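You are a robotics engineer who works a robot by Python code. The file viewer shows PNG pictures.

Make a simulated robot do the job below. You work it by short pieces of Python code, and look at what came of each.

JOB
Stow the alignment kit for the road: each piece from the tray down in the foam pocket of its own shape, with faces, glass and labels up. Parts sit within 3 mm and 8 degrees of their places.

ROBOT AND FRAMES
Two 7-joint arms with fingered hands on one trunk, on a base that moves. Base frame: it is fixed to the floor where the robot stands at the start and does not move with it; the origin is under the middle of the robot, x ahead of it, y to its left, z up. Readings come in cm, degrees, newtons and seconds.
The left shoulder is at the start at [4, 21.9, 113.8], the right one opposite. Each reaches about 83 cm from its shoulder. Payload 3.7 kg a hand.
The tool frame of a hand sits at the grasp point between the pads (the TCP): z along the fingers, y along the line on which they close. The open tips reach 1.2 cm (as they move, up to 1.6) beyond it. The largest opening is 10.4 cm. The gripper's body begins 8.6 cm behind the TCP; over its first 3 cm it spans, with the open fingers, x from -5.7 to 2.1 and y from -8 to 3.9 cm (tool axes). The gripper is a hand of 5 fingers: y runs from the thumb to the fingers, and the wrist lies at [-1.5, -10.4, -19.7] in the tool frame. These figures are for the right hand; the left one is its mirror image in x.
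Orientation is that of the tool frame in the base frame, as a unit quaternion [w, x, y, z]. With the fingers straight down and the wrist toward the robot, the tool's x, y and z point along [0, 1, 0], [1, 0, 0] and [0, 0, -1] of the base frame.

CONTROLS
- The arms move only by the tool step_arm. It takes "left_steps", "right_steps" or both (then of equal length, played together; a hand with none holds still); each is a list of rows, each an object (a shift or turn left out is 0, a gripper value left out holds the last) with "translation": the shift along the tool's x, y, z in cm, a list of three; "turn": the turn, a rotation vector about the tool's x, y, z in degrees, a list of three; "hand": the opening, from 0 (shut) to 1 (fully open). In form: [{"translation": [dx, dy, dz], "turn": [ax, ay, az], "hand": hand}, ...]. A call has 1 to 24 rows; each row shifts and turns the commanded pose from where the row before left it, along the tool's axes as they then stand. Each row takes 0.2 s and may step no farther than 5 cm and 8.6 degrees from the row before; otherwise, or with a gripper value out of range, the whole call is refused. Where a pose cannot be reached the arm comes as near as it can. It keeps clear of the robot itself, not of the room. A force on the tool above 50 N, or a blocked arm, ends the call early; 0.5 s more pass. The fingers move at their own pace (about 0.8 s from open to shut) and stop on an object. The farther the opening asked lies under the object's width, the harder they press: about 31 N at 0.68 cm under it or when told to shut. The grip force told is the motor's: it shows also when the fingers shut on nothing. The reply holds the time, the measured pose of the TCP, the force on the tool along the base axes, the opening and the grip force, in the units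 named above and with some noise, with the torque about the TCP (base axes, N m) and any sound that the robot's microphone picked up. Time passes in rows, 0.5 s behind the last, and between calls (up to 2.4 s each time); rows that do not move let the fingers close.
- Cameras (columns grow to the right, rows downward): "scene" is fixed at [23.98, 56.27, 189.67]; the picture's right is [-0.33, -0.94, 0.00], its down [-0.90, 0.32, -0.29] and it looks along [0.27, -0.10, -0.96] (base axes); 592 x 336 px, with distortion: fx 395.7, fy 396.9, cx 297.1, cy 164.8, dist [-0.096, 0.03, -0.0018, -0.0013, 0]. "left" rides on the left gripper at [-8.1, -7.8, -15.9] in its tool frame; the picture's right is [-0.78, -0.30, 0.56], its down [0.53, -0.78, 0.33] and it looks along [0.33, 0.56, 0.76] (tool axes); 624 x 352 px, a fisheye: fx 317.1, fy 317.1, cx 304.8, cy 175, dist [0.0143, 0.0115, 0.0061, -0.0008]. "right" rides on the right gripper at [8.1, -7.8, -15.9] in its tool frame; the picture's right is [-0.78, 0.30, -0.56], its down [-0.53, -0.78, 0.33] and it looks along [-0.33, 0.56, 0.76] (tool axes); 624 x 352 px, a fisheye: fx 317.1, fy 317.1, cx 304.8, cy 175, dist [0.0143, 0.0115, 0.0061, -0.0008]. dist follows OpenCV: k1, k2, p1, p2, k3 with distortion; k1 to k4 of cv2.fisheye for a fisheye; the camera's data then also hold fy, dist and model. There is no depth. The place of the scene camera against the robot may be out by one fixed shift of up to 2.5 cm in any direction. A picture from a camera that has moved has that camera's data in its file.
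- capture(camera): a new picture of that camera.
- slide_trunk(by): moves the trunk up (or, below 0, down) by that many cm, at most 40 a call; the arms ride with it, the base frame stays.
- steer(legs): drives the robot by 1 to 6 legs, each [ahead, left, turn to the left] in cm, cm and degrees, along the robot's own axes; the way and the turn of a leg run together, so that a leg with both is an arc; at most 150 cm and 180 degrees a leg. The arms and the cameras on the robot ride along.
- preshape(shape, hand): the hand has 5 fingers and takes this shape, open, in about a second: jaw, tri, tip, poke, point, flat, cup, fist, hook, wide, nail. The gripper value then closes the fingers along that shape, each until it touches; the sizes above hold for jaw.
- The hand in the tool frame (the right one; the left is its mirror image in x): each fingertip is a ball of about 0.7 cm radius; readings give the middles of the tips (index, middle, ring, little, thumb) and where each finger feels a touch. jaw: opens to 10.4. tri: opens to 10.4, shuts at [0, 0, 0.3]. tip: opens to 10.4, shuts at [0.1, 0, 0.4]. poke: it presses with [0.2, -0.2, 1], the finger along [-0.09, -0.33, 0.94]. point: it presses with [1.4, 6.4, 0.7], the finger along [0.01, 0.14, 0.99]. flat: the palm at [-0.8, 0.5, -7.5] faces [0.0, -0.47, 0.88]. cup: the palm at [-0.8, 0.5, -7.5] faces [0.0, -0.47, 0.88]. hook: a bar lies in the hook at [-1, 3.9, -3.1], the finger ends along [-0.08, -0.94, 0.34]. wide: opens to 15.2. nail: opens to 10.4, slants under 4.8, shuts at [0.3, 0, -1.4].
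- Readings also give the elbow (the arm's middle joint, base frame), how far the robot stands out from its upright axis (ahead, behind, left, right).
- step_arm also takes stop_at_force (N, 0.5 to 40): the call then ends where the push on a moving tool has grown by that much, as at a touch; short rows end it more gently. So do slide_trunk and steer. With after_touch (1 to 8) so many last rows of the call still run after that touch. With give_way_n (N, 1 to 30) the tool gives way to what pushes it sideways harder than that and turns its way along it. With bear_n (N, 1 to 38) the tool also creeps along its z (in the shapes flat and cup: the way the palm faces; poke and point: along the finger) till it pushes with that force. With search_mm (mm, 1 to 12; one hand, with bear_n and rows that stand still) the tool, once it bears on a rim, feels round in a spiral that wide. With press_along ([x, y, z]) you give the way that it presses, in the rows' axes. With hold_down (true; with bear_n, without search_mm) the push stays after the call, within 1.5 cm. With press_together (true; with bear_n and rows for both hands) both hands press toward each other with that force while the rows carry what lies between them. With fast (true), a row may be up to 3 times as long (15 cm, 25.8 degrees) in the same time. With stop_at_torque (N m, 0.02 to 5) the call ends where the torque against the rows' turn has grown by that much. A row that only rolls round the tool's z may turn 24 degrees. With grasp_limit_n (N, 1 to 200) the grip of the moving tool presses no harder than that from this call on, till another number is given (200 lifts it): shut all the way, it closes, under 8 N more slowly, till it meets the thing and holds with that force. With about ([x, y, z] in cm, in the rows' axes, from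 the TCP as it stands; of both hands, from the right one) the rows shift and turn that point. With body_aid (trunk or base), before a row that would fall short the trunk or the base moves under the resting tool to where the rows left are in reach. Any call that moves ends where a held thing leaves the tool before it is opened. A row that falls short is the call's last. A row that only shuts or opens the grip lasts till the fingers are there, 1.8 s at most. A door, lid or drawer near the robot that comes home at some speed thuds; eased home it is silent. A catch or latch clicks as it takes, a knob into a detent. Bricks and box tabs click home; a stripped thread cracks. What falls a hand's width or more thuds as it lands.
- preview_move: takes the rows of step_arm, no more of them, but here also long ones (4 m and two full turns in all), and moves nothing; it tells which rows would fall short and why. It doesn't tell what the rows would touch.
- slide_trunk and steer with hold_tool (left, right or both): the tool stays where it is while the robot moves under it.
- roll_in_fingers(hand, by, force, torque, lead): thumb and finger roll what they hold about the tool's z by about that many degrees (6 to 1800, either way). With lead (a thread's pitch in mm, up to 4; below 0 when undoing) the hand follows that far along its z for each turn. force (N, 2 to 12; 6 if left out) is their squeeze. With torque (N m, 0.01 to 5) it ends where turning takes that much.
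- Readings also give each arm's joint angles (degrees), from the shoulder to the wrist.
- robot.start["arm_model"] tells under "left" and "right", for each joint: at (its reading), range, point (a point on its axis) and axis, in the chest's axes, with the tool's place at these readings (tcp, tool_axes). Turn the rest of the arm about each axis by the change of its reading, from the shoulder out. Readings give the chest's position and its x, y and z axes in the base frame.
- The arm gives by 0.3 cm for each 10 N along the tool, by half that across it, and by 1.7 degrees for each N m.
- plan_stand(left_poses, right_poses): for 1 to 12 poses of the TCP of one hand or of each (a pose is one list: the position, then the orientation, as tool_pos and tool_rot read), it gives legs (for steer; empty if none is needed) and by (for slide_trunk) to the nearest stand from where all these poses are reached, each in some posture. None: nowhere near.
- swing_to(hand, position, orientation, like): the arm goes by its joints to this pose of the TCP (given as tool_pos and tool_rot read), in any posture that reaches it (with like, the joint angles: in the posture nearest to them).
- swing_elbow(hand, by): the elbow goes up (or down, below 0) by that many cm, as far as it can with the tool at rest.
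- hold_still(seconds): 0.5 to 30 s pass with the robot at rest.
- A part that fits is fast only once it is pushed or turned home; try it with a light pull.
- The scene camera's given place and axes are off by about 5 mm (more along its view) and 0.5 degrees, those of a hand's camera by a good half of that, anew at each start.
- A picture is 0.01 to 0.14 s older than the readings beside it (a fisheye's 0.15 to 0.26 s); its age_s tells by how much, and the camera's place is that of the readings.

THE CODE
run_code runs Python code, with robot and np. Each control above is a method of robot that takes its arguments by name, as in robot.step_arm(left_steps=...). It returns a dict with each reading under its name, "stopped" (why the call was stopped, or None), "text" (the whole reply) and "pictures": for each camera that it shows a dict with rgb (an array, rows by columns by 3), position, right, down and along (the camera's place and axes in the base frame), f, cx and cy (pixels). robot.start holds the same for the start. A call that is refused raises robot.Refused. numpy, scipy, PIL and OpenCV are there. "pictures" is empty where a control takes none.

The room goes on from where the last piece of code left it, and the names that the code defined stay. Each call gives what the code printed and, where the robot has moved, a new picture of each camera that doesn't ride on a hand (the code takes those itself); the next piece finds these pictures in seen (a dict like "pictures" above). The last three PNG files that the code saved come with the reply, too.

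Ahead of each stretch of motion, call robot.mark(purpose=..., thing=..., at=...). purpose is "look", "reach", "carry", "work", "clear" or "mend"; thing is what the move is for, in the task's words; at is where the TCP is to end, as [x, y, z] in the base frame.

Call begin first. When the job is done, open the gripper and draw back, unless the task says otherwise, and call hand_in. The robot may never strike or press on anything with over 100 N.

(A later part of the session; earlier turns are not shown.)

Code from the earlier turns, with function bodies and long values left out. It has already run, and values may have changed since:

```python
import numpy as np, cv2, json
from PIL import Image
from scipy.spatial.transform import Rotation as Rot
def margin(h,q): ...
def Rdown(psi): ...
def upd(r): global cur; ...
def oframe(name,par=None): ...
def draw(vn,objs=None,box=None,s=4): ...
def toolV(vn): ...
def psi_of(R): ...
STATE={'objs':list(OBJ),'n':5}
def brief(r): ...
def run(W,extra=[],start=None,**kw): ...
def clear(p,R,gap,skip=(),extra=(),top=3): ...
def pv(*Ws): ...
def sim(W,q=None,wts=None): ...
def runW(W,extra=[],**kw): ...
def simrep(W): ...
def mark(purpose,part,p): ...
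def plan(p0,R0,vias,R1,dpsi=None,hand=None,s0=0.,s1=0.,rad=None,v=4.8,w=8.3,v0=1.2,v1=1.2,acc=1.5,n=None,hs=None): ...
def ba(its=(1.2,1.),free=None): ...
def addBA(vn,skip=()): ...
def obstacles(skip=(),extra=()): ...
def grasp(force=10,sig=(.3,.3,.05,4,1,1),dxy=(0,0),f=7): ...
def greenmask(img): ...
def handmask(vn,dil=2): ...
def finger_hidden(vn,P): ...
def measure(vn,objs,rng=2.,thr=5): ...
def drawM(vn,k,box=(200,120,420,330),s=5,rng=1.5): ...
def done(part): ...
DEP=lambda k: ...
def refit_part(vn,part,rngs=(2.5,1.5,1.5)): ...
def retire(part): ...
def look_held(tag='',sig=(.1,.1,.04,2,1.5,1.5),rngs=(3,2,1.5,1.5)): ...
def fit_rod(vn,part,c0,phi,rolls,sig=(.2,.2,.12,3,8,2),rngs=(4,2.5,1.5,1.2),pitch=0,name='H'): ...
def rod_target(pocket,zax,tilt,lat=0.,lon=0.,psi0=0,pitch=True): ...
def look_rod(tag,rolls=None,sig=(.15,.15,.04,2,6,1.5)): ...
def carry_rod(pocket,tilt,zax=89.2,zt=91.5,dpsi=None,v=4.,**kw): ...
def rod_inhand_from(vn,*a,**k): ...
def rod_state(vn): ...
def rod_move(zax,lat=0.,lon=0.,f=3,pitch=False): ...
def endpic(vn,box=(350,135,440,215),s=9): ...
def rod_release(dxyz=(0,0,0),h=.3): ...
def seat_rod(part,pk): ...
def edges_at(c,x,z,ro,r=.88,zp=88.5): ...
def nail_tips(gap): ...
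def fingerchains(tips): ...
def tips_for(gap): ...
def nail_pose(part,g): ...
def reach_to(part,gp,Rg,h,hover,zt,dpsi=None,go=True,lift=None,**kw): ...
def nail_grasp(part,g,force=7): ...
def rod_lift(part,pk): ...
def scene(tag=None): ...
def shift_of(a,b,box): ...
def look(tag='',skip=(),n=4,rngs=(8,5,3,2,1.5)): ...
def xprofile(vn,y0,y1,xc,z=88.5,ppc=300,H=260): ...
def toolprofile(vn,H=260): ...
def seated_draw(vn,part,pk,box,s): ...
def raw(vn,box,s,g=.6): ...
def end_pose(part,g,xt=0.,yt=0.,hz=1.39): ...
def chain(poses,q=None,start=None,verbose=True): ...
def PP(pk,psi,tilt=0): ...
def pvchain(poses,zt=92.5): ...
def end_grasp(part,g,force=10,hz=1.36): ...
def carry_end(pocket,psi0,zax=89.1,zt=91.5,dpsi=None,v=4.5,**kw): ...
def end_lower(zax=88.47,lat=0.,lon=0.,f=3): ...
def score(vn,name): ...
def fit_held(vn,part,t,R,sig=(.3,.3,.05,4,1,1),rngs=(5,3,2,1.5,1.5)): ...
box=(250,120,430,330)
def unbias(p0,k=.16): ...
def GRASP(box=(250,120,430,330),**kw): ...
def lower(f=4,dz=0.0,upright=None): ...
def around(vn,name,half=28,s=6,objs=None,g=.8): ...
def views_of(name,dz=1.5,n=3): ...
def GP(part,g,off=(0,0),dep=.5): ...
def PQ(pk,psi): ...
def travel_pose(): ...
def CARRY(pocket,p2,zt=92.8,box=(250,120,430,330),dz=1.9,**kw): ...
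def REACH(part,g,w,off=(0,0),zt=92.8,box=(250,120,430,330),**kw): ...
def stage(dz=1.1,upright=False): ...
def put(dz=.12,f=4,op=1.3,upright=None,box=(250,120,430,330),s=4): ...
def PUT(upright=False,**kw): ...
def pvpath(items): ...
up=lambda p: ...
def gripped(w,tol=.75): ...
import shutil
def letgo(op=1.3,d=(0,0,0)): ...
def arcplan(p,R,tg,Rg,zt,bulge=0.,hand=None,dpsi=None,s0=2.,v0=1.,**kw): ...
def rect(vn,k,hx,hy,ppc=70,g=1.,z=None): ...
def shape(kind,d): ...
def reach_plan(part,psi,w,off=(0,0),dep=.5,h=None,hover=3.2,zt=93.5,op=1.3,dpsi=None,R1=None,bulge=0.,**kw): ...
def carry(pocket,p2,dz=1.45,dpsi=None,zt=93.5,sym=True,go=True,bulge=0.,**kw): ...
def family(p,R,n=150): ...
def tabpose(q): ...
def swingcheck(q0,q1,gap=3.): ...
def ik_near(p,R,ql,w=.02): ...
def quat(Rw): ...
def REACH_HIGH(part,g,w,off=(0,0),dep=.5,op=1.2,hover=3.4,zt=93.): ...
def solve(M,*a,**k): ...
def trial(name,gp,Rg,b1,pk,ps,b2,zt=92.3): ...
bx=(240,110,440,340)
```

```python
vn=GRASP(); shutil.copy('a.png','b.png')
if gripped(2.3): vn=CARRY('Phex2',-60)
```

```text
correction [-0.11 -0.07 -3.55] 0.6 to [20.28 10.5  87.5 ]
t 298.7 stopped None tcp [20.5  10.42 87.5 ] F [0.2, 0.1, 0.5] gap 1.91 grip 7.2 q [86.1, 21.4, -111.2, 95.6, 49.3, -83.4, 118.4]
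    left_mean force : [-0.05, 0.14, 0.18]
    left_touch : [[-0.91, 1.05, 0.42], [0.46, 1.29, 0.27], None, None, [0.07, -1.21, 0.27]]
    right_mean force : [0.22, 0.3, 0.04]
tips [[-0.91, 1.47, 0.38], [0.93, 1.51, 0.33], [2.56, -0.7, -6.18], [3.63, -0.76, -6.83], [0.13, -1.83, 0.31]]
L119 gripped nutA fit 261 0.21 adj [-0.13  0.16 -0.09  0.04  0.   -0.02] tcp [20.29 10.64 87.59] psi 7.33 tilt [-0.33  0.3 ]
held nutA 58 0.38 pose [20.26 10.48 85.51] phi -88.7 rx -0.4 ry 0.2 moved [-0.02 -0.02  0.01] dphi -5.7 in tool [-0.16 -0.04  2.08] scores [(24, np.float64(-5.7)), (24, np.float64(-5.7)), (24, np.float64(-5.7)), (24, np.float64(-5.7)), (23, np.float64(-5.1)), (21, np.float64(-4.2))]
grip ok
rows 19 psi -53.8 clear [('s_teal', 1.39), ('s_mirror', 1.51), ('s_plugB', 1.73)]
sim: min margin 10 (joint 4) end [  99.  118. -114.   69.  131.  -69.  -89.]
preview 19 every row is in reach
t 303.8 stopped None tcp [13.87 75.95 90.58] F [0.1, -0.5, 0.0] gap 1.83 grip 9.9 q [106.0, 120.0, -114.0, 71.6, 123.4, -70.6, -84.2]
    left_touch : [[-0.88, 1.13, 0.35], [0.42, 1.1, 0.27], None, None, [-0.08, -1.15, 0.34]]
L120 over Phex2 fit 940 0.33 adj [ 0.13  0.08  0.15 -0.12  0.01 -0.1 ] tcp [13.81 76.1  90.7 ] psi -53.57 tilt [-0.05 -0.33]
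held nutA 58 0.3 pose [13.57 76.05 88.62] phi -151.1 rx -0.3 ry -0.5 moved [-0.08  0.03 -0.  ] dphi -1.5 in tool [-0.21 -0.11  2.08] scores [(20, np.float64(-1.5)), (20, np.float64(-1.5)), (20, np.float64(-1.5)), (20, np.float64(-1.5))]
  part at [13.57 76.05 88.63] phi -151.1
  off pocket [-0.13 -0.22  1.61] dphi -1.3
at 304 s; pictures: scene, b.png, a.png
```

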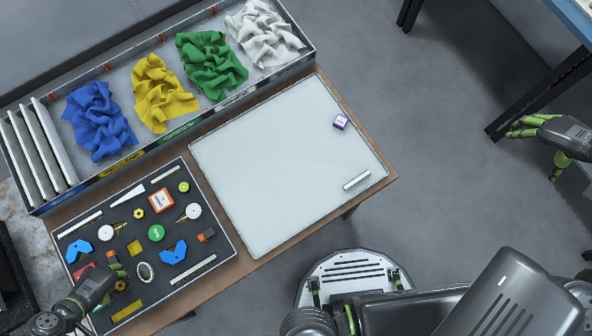

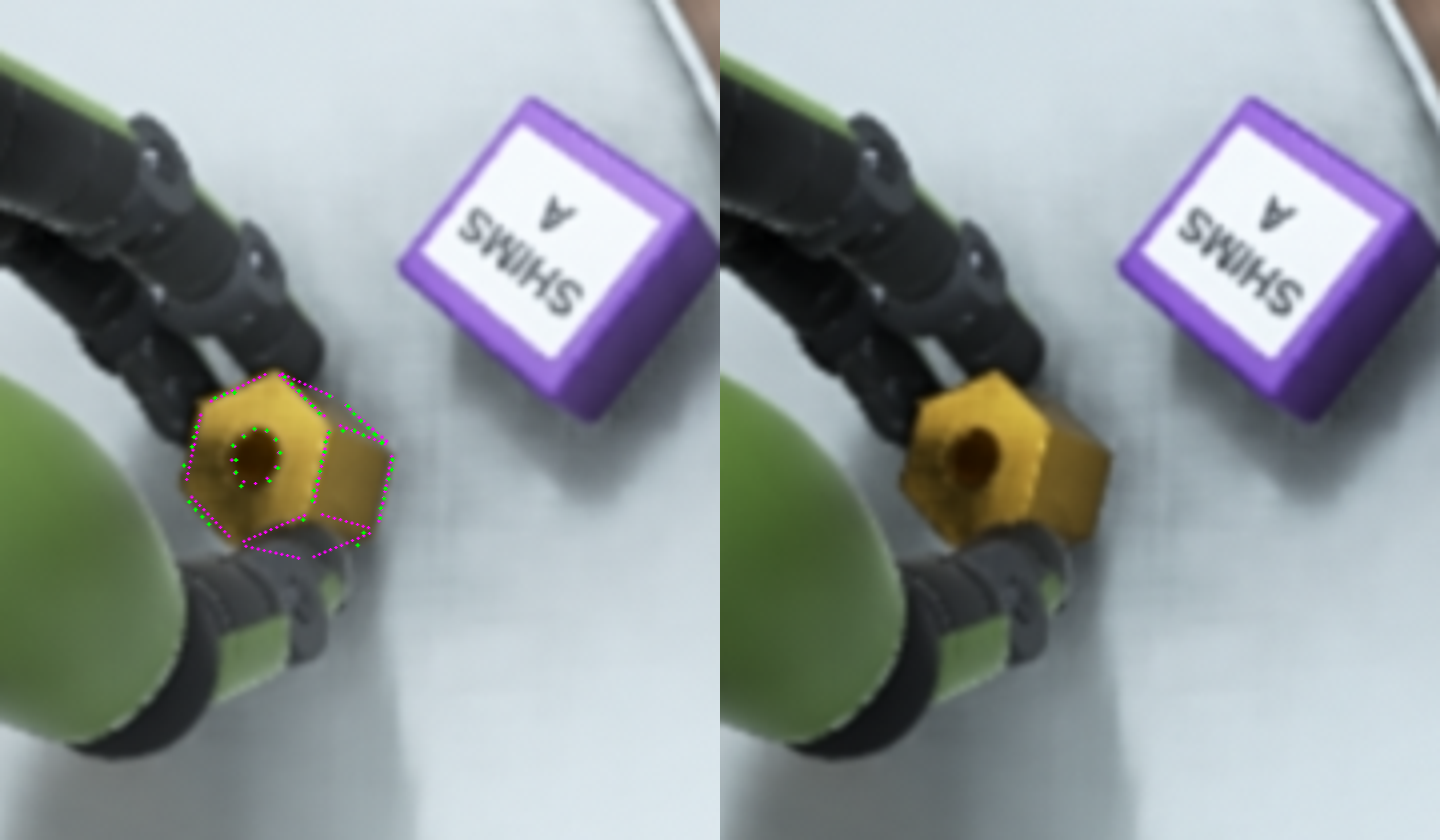

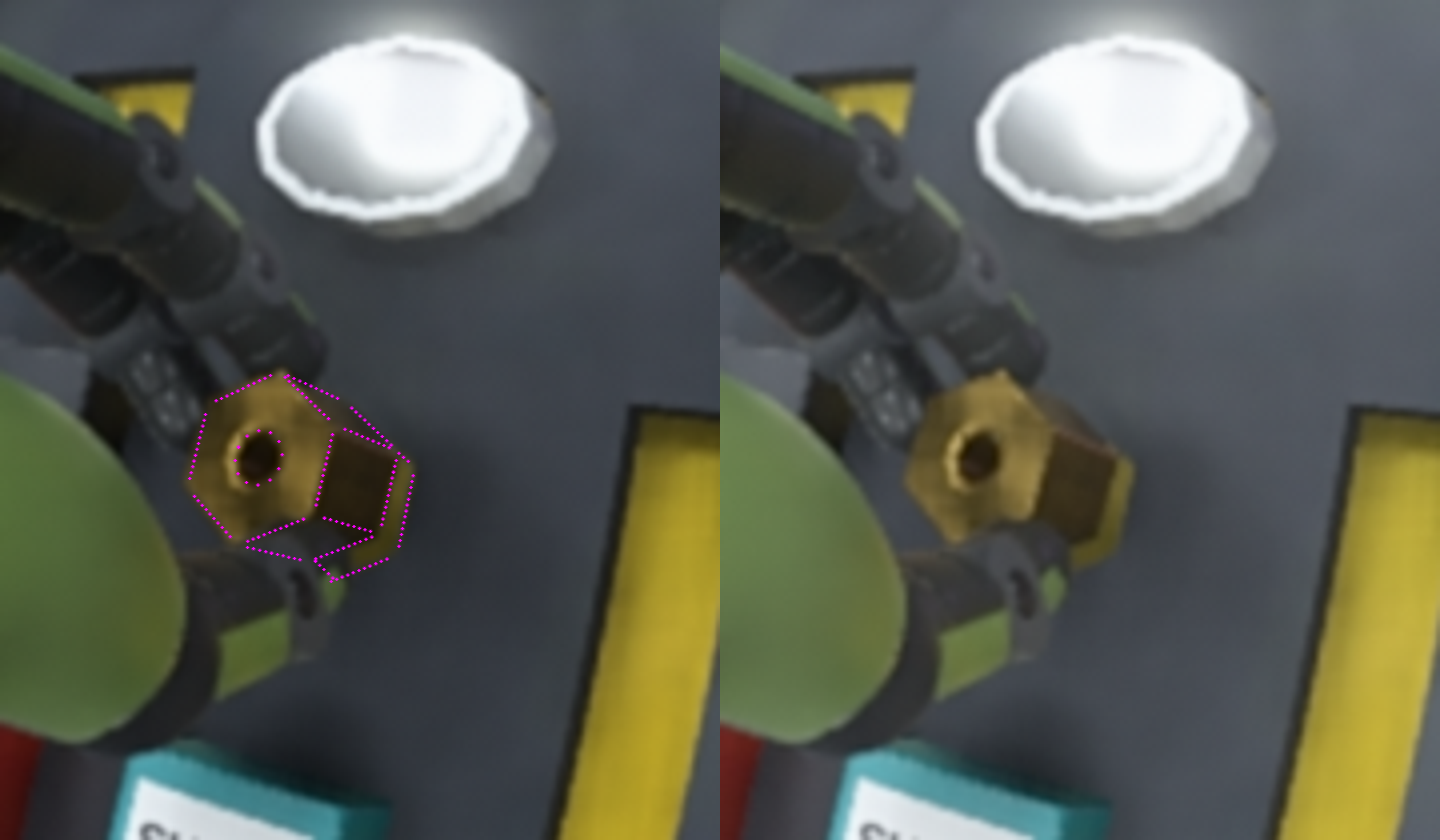

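```python
STATE['pose']=(STATE['hover']-.6*STATE['over'],STATE['pose'][1]); vn=PUT(op=1.2)
```

```text
stage shift [ 0.12  0.29 -0.51] turn [ 0.34 -0.05  1.32]
t 304.6 stopped None tcp [14.07 76.24 90.28] F [-0.3, 0.2, -2.0] gap 1.83 grip 10.4 q [106.3, 120.1, -114.8, 71.3, 123.3, -69.4, -84.0]
    left_touch : [[-0.91, 1.11, 0.47], [0.41, 1.1, 0.31], None, None, [-0.11, -1.21, 0.28]]
L121 just over Phex2 fit 921 0.36 adj [ 0.03  0.05  0.08 -0.19 -0.   -0.06] tcp [13.96 76.3  90.32] psi -52.34 tilt [0.22 0.  ]
held nutA 55 0.33 pose [13.72 76.27 88.24] phi -150.9 rx -0.8 ry -0.2 moved [-0.01  0.01  0.  ] dphi -1.1 in tool [-0.22 -0.12  2.08] scores [(22, np.float64(-1.1)), (22, np.float64(-1.1)), (22, np.float64(-1.1)), (22, np.float64(-1.1))]
  part at [13.72 76.27 88.24] phi -150.9
  off pocket [ 0.02 -0.    1.22] dphi -1.2
shift [-0.01  0.01 -1.1 ] turn [0.   0.21 1.21] to z 89.22, left over floor 0.12
t 306.4 stopped None tcp [14.11 76.43 89.11] F [-0.2, -0.4, 1.2] gap 1.84 grip 9.9 q [107.3, 120.1, -117.1, 70.8, 123.6, -67.8, -84.2]
    left_touch : [[-0.85, 1.18, 0.49], [0.59, 1.06, 0.3], None, None, [-0.23, -1.24, 0.23]]
L122 down in Phex2 fit 887 0.36 adj [ 0.01  0.06  0.07 -0.28 -0.14 -0.14] tcp [13.86 76.37 89.18] psi -51.31 tilt [0.24 0.01]
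held nutA 45 0.32 pose [13.6  76.3  87.11] phi -150.3 rx -0.8 ry 0.5 moved [-0.03 -0.03  0.  ] dphi -0.4 in tool [-0.26 -0.12  2.07] scores [(16, np.float64(-0.4)), (16, np.float64(-0.4)), (15, np.float64(-0.3)), (15, np.float64(-0.3))]
  part at [13.6  76.3  87.11] phi -150.3
  off pocket [-0.1   0.03  0.09] dphi -0.6
t 308.1 stopped None tcp [14.06 76.43 89.12] F [0.1, -1.0, 0.0] gap 3.68 grip 0.0 q [107.3, 120.2, -117.1, 70.8, 123.6, -67.8, -84.1]
    left_mean force : [0.11, 0.11, 0.59]
    left_touch : [[-1.3, 2.6, 1.21], None, None, None, None]
    right_mean force : [-0.16, 0.05, -0.07]
tips [[-0.86, 2.44, 0.44], [0.94, 2.52, 0.35], [2.52, -0.64, -5.59], [3.6, -0.8, -6.24], [0.0, -2.72, 0.31]]
L123 seated nutA fit 866 0.33 adj [ 0.06  0.01  0.13 -0.15  0.14 -0.11] tcp [13.81 76.37 89.21] psi -51.31 tilt [-0.09  0.15]
SEAT nutA 57 0.2 offset [-0.05  0.01  0.09] dphi -0.5 rx 2.0 ry 1.3 sd [0.11 0.07 0.13 1.43 1.66 1.54]
at 308 s; pictures: scene, a.png
```

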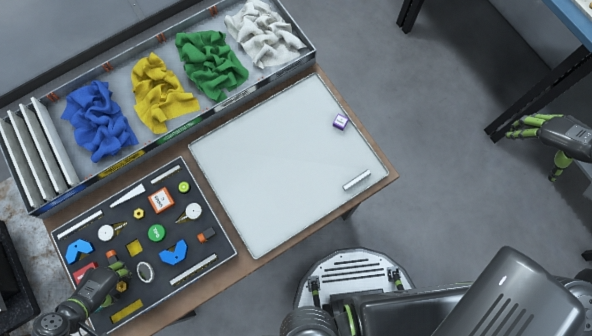

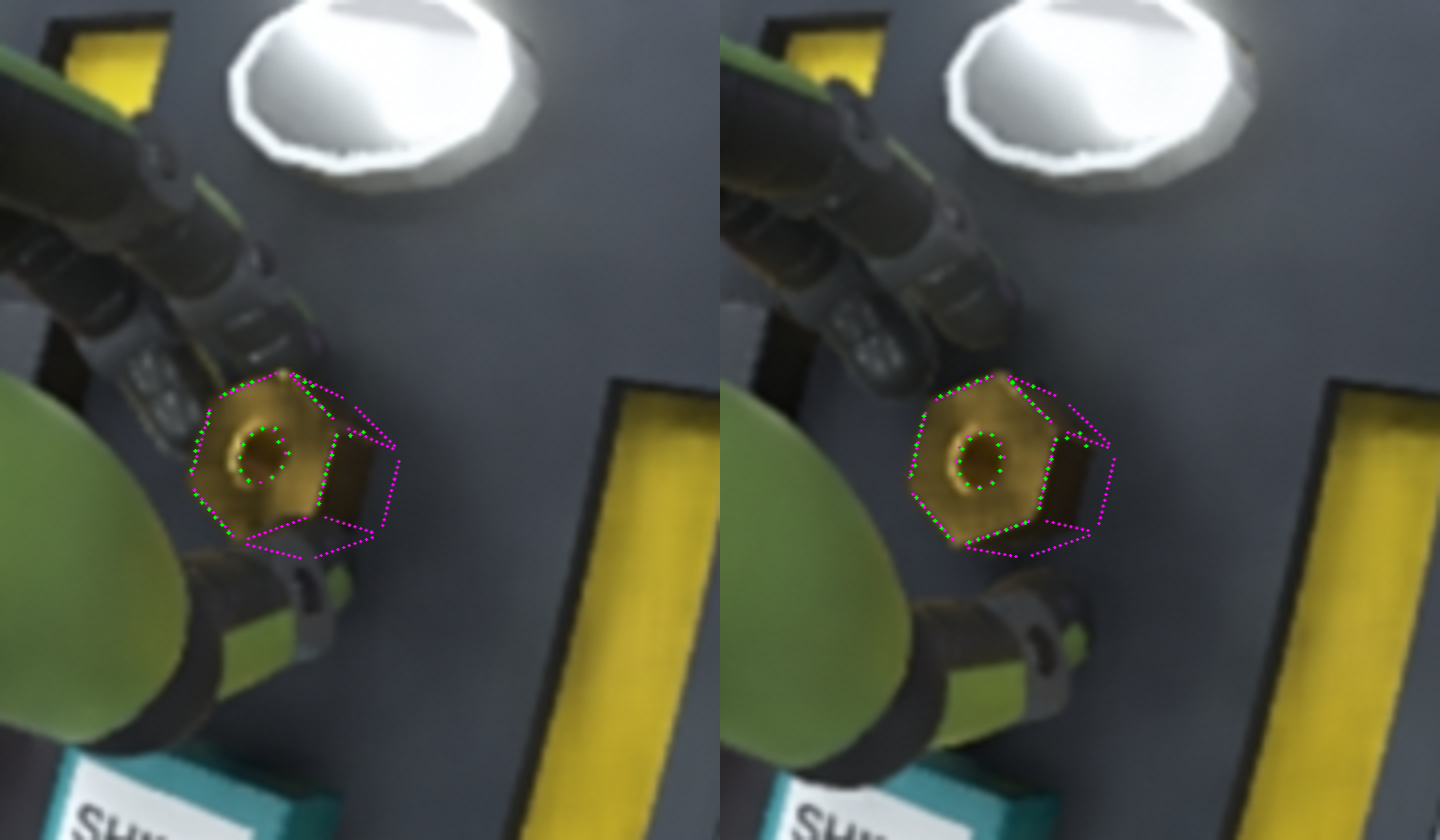

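```python
done('nutA'); vn=REACH('purple',-90,3.28,dep=.46,op=1.1)
```

```text
rows 19 psi -61.2 clear [('rim', 0.23), ('bin', 9)]
sim: min margin 22 (joint 4) end [  87.   29. -112.   87.   62.  -35.   42.]
preview 20 every row is in reach
t 313.0 stopped None tcp [21.9   5.42 90.97] F [0.5, -0.3, 0.3] gap 4.34 grip 0.0 q [87.4, 31.9, -105.1, 90.9, 64.9, -41.2, 37.9]
L124 over purple fit 113 0.31 adj [-0.14 -0.06 -0.05 -0.04 -0.02 -0.05] tcp [21.8   5.27 90.93] psi -60.85 tilt [-0.13 -0.33]
refit purple 138 0.2 [-0.05  0.   -0.12]
tips [[-0.91, 2.92, 0.44], [0.91, 2.98, 0.35], [2.52, -0.7, -5.56], [3.6, -0.8, -6.24], [0.06, -2.93, 0.29]]
at 313 s; pictures: scene, a.png
```

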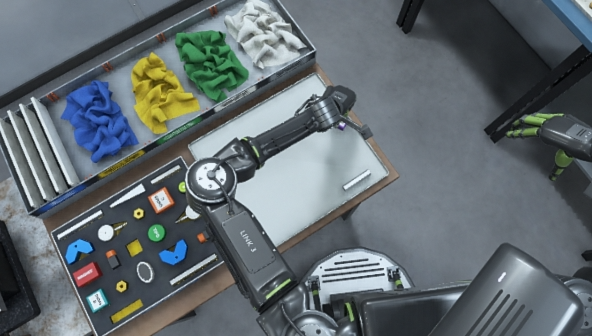

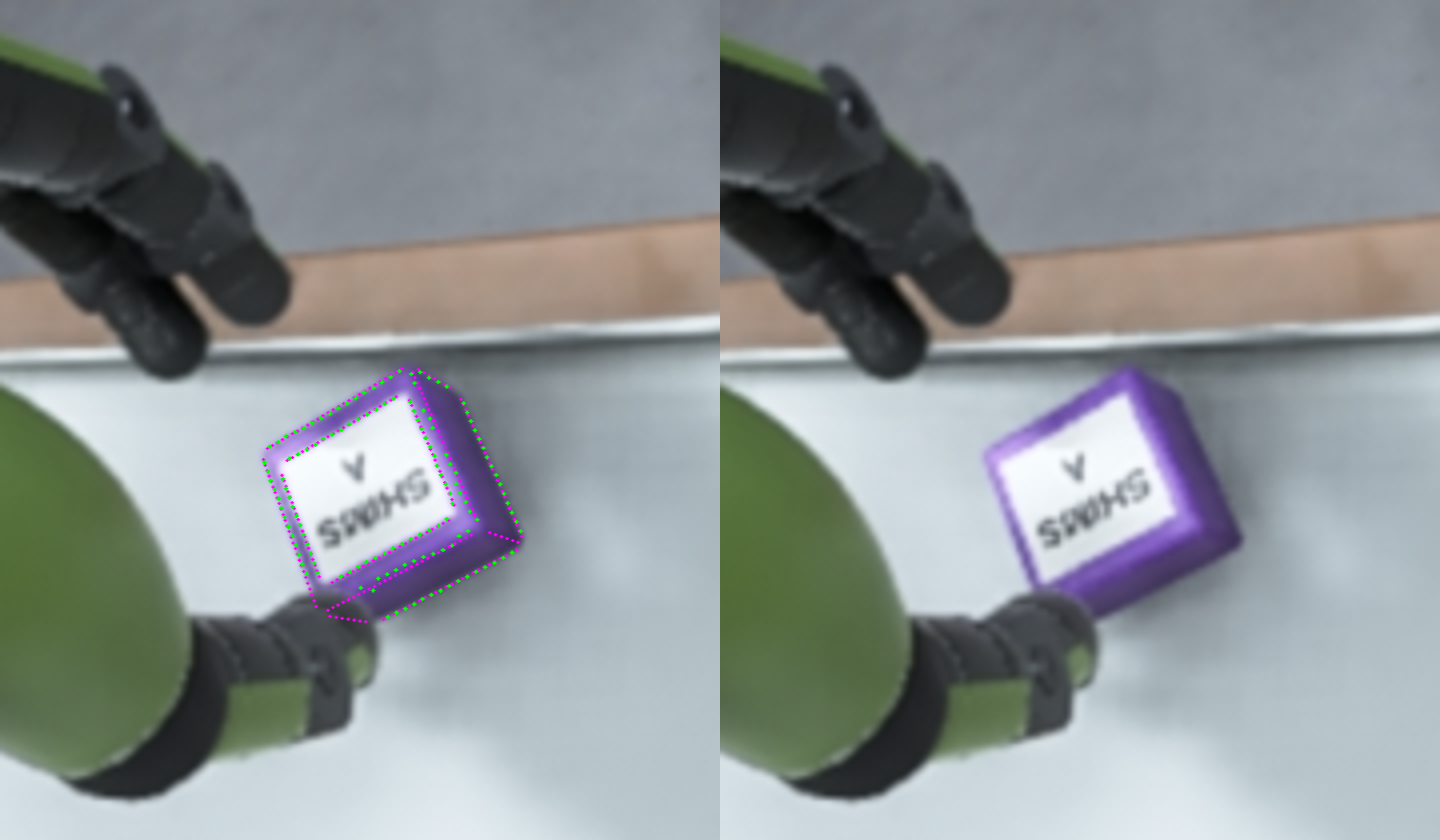

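```python
vn=GRASP(sig=(.3,.3,.12,4,.6,.6)); shutil.copy('a.png','b.png')
if gripped(3.28): vn=CARRY('Ppurple',-90)
```

```text
correction [-0.33 -0.19 -3.35] -0.5 to [21.46  5.2  87.58]
t 316.2 stopped None tcp [21.48  5.34 87.72] F [-0.1, -0.6, -1.0] gap 2.99 grip 9.9 q [83.9, 30.3, -106.7, 88.8, 60.6, -38.6, 39.7]
    left_mean force : [0.18, -0.26, 0.37]
    left_touch : [[-0.86, 1.61, 0.35], [0.92, 1.6, 0.31], None, None, [0.0, -1.76, 0.33]]
    right_mean force : [0.15, -0.01, -0.04]
tips [[-0.91, 1.99, 0.41], [0.82, 2.26, 0.37], [2.48, -0.7, -5.91], [3.63, -0.8, -6.54], [0.04, -2.33, 0.38]]
L125 gripped purple fit 148 0.39 adj [-0.07  0.11  0.01  0.03 -0.05 -0.01] tcp [21.38  5.28 87.72] psi -61.36 tilt [0.07 0.16]
held purple 105 0.26 pose [21.63  5.06 85.38] phi 27.0 rx 0.5 ry 0.5 moved [ 0.18 -0.14 -0.13] dphi -1.7 in tool [0.11 0.32 2.34] scores [(59, np.float64(-1.7)), (59, np.float64(-1.7)), (59, np.float64(-1.7)), (58, np.float64(-1.5)), (55, np.float64(-1.4)), (45, np.float64(-0.3))]
grip ok
rows 18 psi -88.4 clear [('s_plugB', 0.37), ('s_tape', 1.41), ('s_mirror', 3.48)]
sim: min margin 22 (joint 5) end [  89.   93. -115.   53.  142.  -83. -115.]
preview 18 every row is in reach
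t 321.0 stopped None tcp [21.03 69.58 91.24] F [-0.1, 0.2, -0.7] gap 2.9 grip 9.9 q [85.6, 94.0, -110.0, 55.0, 140.8, -82.5, -112.8]
    left_touch : [[-0.76, 1.48, 0.41], [0.89, 1.65, 0.29], None, None, [0.02, -1.78, 0.25]]
L126 over Ppurple fit 1125 0.26 adj [ 0.08  0.05 -0.06 -0.15  0.14 -0.09] tcp [21.04 69.62 91.24] psi -88.62 tilt [-0.13 -0.06]
held purple 86 0.2 pose [21.21 69.35 88.92] phi -0.8 rx 0.2 ry 0.8 moved [0.05 0.05 0.01] dphi -0.6 in tool [0.16 0.27 2.33] scores [(46, np.float64(-0.6)), (46, np.float64(-0.5)), (46, np.float64(-0.6)), (46, np.float64(-0.6))]
  part at [21.21 69.35 88.91] phi -0.8
  off pocket [ 0.36 -0.35  1.89] dphi -0.8
at 321 s; pictures: scene, b.png, a.png
```

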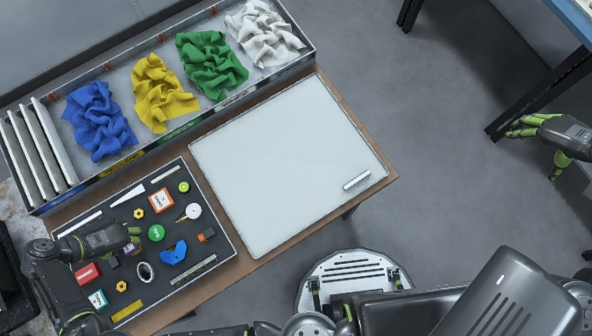

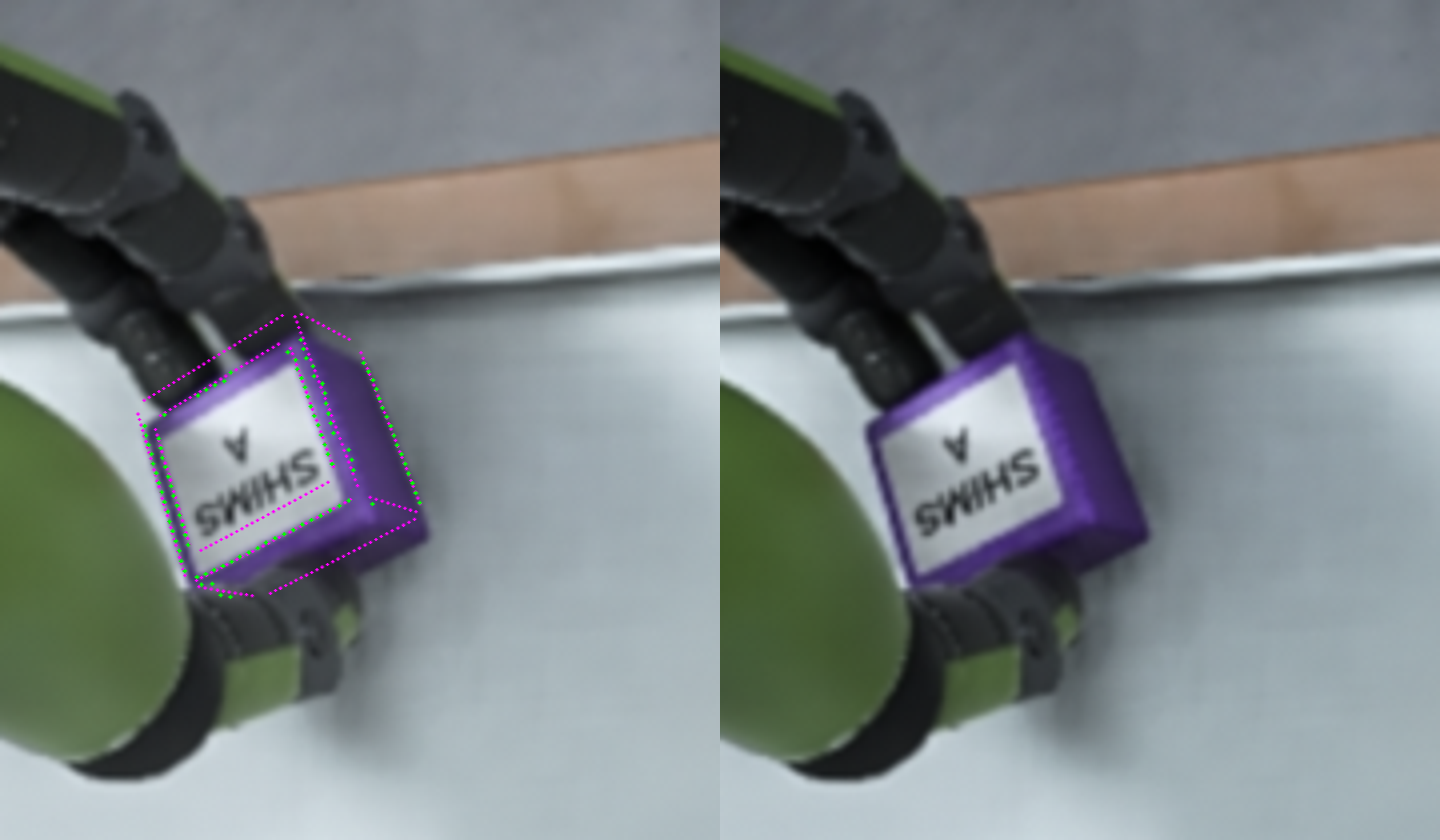

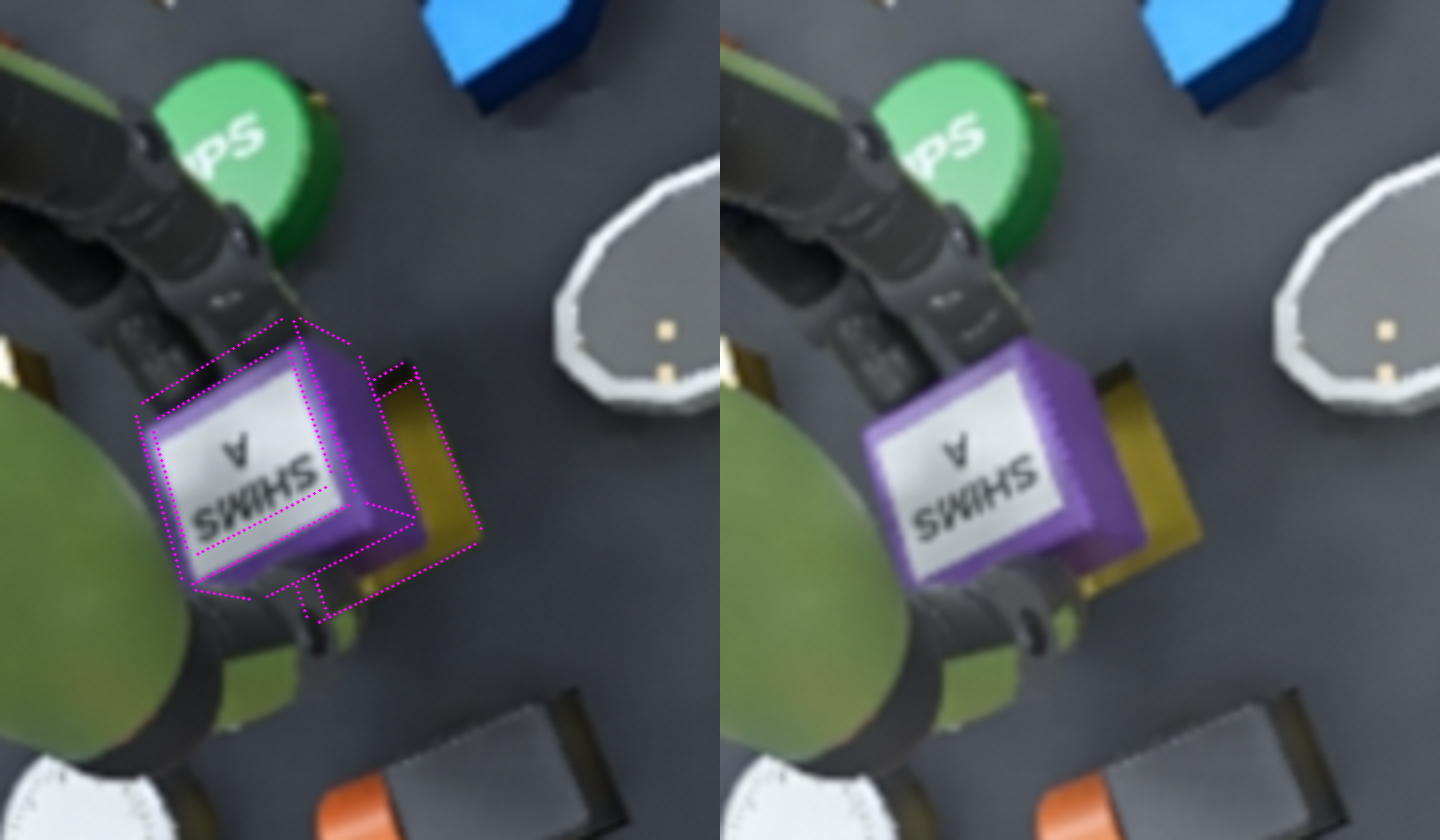

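```python
hR=STATE['inhand'][1]
for vn in('L125','L126'):
    tt,Rt=toolV(vn); hp=np.array([.06,-.12,2.18]) if vn=='L125' else STATE['inhand'][0]
    fit_held(vn,'purple',tt+Rt@hp,Rt@hR,sig=(.2,.15,.1,2,.8,.8) if vn=='L125' else (.1,.1,.05,2,1.5,1.5),rngs=(3,2,1.5,1.5)); hR=STATE['inhand'][1]
print(oframe('H')[0]-oframe('Ppurple')[0]); Image.fromarray(np.hstack([draw('L126',['H','Ppurple'],box,4),raw('L126',box,4,.8)])).save('a.png')
```

```text
held purple 135 0.16 pose [21.4   5.45 85.43] phi 26.6 rx 1.0 ry 0.8 moved [ 0.02  0.03 -0.11] dphi 0.2 in tool [ 0.09 -0.14  2.29] scores [(87, np.float64(0.2)), (87, np.float64(0.2)), (87, np.float64(0.2)), (87, np.float64(0.2))]
held purple 116 0.17 pose [21.2  69.83 88.95] phi -0.8 rx 1.2 ry 0.8 moved [ 0.07  0.07 -0.01] dphi -0.2 in tool [ 0.16 -0.21  2.29] scores [(66, np.float64(-0.2)), (66, np.float64(-0.2)), (66, np.float64(-0.2)), (66, np.float64(-0.2))]
[0.35 0.13 1.93]
at 321 s; pictures: a.png
```

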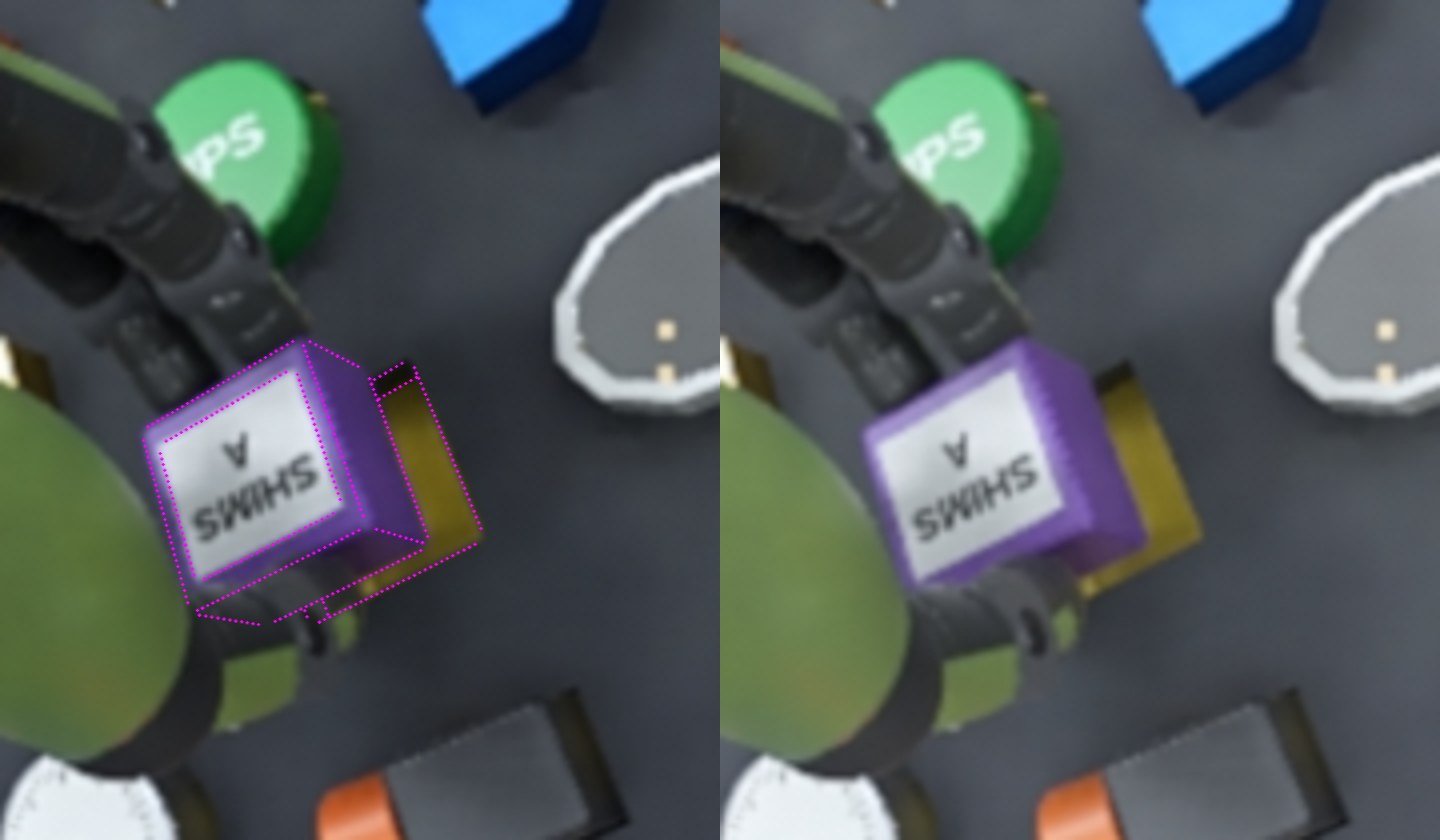

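```python
STATE['pose']=(STATE['hover']-.6*STATE['over'],STATE['pose'][1]); vn=PUT(op=1.05,dz=.1)
```

```text
stage shift [-0.35 -0.06 -0.83] turn [ 0.05 -0.13  0.77]
t 322.1 stopped None tcp [20.78 69.76 90.37] F [0.4, -0.3, 0.0] gap 2.89 grip 10.2 q [84.7, 93.9, -111.3, 55.1, 142.5, -81.0, -113.8]
    left_touch : [[-0.8, 1.49, 0.39], [0.93, 1.54, 0.33], None, None, [0.0, -1.78, 0.32]]
L127 just over Ppurple fit 1106 0.28 adj [ 0.15  0.07  0.02 -0.14  0.14 -0.08] tcp [20.76 69.63 90.42] psi -88.15 tilt [-0.17 -0.13]
held purple 118 0.18 pose [20.9  69.85 88.12] phi 0.3 rx 1.3 ry 0.6 moved [-0.    0.01 -0.  ] dphi 0.7 in tool [ 0.16 -0.22  2.3 ] scores [(63, np.float64(0.7)), (63, np.float64(0.7)), (63, np.float64(0.7)), (63, np.float64(0.7))]
  part at [20.9  69.85 88.12] phi 0.3
  off pocket [0.05 0.15 1.1 ] dphi 0.4
shift [-0.06 -0.15 -1.  ] turn [ 0.11 -0.17 -0.38] to z 89.42, left over floor 0.10
t 323.6 stopped None tcp [20.66 69.65 89.51] F [-0.2, 0.5, -1.8] gap 2.79 grip 9.7 q [83.5, 93.2, -112.7, 54.8, 144.5, -79.6, -115.2]
    left_touch : [[-0.75, 1.67, 0.36], [0.9, 1.53, 0.41], None, None, [0.02, -1.84, 0.34]]
L128 down in Ppurple fit 1068 0.27 adj [ 0.05  0.09  0.05 -0.22  0.28 -0.01] tcp [20.66 69.53 89.59] psi -88.17 tilt [-0.22 -0.16]
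held purple 94 0.22 pose [20.81 69.75 87.28] phi -0.3 rx 2.0 ry 1.0 moved [ 0.    0.   -0.01] dphi -0.6 in tool [ 0.17 -0.22  2.3 ] scores [(59, np.float64(-0.6)), (59, np.float64(-0.6)), (59, np.float64(-0.5)), (59, np.float64(-0.6))]
  part at [20.81 69.75 87.28] phi -0.3
  off pocket [-0.04  0.05  0.26] dphi -0.2
t 325.1 stopped None tcp [20.67 69.64 89.48] F [0.2, -0.5, 0.5] gap 4.28 grip 0.0 q [83.5, 93.2, -112.8, 54.7, 144.6, -79.6, -115.2]
    left_mean force : [0.08, -0.03, -0.14]
    right_mean force : [-0.18, -0.05, 0.06]
tips [[-0.84, 2.89, 0.47], [0.93, 2.95, 0.44], [2.51, -0.72, -5.6], [3.56, -0.82, -6.29], [0.06, -3.05, 0.24]]
L129 seated purple fit 1056 0.29 adj [ 0.07  0.09 -0.06 -0.28  0.24 -0.03] tcp [20.69 69.51 89.47] psi -88.18 tilt [-0.15 -0.21]
SEAT purple 121 0.23 offset [ 0.03  0.   -0.06] dphi -0.2 rx 1.5 ry 0.3 sd [0.07 0.07 0.1  0.52 0.84 0.82]
at 325 s; pictures: scene, a.png
```

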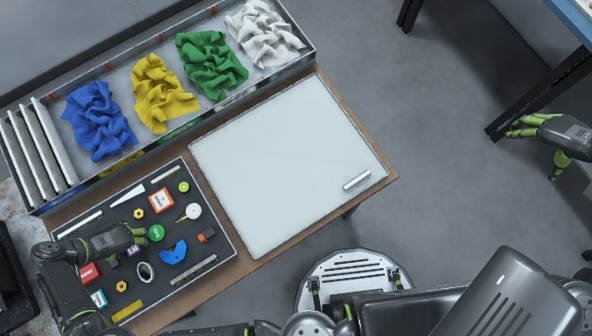

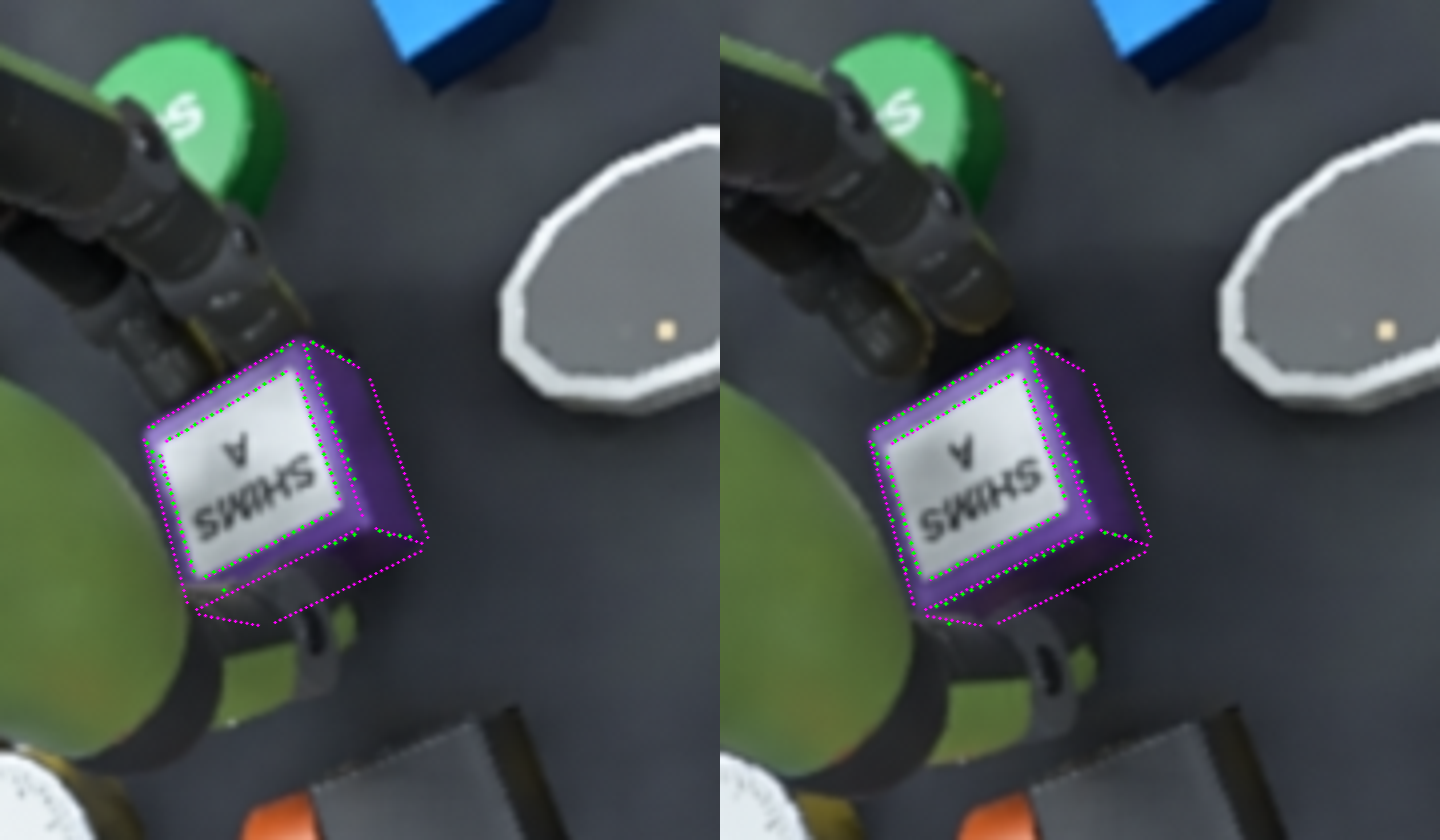

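```python
done('purple'); ba(its=(1.2,)); STATE['pose']=toolV(STATE['last']); travel_pose(); p,R=STATE['pose']
gS,RS=nail_pose('rodSA',90); print(gS,psi_of(RS),oframe('rodSA')[2])
W=arcplan(p,R,gS+[.5,0,3.],RS,92.5,0); pv(W,[(gS+[1.5,0,0],RS,None)]); Q=simrep(W+[(gS+[1.5,0,0],RS,None)])
Rp_=Rdown(0)@Rot.from_rotvec([np.radians(13),0,0]).as_matrix(); tg=oframe('Pshort2')[0]+[0,.25,1.5]
for b in(0,4,8):
    W2=arcplan(gS+[1.5,0,0],RS,tg,Rp_,91.,b,dpsi=179); Q2=sim(W2,Q[-1]); print(b,len(W2),'carry margin %.0f'%margin('left',Q2).min(),np.round(Q2[-1]),'min|q6| %.0f'%np.abs(Q2[:,5]).min()); pv(W[2::3]+[W[-1]],W2[1::2]+[W2[-1]])
_t=tips_for; tips_for=nail_tips
print('pick',[(dx,dz,clear(gS+[dx,0,dz],RS,2.9,['rodSA'],top=1)) for dx,dz in((.45,.58),(.45,.45),(1.,0),(1.5,0),(1.8,0))])
print('place',clear(oframe('Pshort2')[0]+[0,.25,.75],Rp_,3.0))
tips_for=_t
```

```text
BA (62598, 0.21090691415653512) [-0.3  -0.17  0.04 -0.1   0.41  0.25] tray 85.51 foam 87.02 +0.84
[ 5.3  10.73 84.81] -178.84841980583514 {'x': np.float64(5.2919504579258305), 'y': np.float64(10.948161369592114), 'phi': np.float64(91.1515801941649), 'z': np.float64(85.51046789350065), 'r': np.float64(0.9113737984565718), 'l': np.float64(8.4487268289914)}
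preview 18 every row is in reach
sim: min margin 23 (joint 5) end [  80.   19. -106.   76.  123.  -76. -106.]
0 27 carry margin 13 [  89.  131. -111.   94.   96.  -45.  -14.] min|q6| 45
preview 20 every row is in reach
4 27 carry margin 15 [  89.  131. -111.   94.   96.  -45.  -14.] min|q6| 45
preview 20 every row is in reach
8 27 carry margin 15 [  89.  131. -111.   94.   96.  -45.  -14.] min|q6| 45
preview 20 every row is in reach
pick [(0.45, 0.58, [('rim', 0.3)]), (0.45, 0.45, [('rim', 0.18)]), (1.0, 0, [('rim', -0.02)]), (1.5, 0, [('rim', 0.29)]), (1.8, 0, [('rim', 0.53)])]
place [('s_nutA', 0.3), ('s_teal', 1.43), ('s_magnet', 4.16)]
at 325 s; pictures: scene
```

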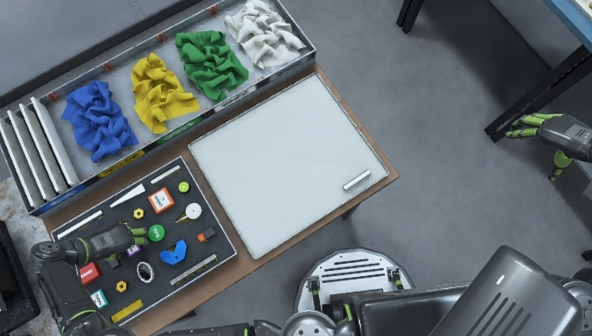

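```python
p,R=STATE['pose']; mark('reach','rodSA',gS+[1.6,0,0])
r=run([(p+[0,dy,z],R,None) for dy,z in((0,.9),(-.1,2.2),(-.5,3.1),(-1,3.4))])
r=upd(robot.preshape(shape='nail',hand='left')); brief(r); STATE['hand']=1.
p,R=STATE['pose']; hv_=gS+[.45,0,3.2]
W=plan(p,R,[np.r_[hv_[:2],91.],hv_],RS,hand=(1.,.28),hs=(3,35),s0=0,s1=1.,rad=[(4,2.)],v0=1.); print(len(W)); simrep(W)
if pv(W):
    r=runW(W,extra=[{}]); STATE['hand']=.28; print(r['left_fingertips'])
    vn=look('over rodSA'); refit_part(vn,'rodSA'); addBA(vn); unbias(p,.1)
    Image.fromarray(draw(vn,['rodSA','trayrim'],(0,0,624,352),2)).save('a.png')
```

```text
t 326.4 stopped None tcp [20.46 68.67 92.94] F [-0.4, 0.5, -0.5] gap 4.28 grip 0.1 q [86.2, 97.6, -105.0, 61.8, 136.1, -82.0, -107.2]
t 327.3 stopped None tcp [20.45 68.67 92.94] F [-0.5, 0.1, 0.1] gap 9.79 grip 0.1 q [86.2, 97.6, -105.0, 61.8, 136.1, -82.0, -107.2]
17
sim: min margin 28 (joint 5) end [  82.   21. -104.   82.  124.  -77. -101.]
preview 17 every row is in reach
t 332.4 stopped None tcp [ 5.66 11.01 87.69] F [0.1, -0.2, 0.4] gap 2.96 grip 0.0 q [80.0, 21.8, -100.9, 82.3, 120.2, -77.7, -99.4]
[[-0.19, 2.25, -1.41], [0.92, -0.37, -4.73], [2.48, -0.7, -5.49], [3.69, -0.74, -6.21], [-0.29, -2.2, -1.51]]
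L130 over rodSA fit 183 0.39 adj [ 0.1   0.04  0.17 -0.05  0.13  0.09] tcp [ 5.44 10.94 87.84] psi -178.65 tilt [0.1  0.27]
refit rodSA 138 0.5 [-0.02 -0.   -0.65]
at 332 s; pictures: scene, a.png
```

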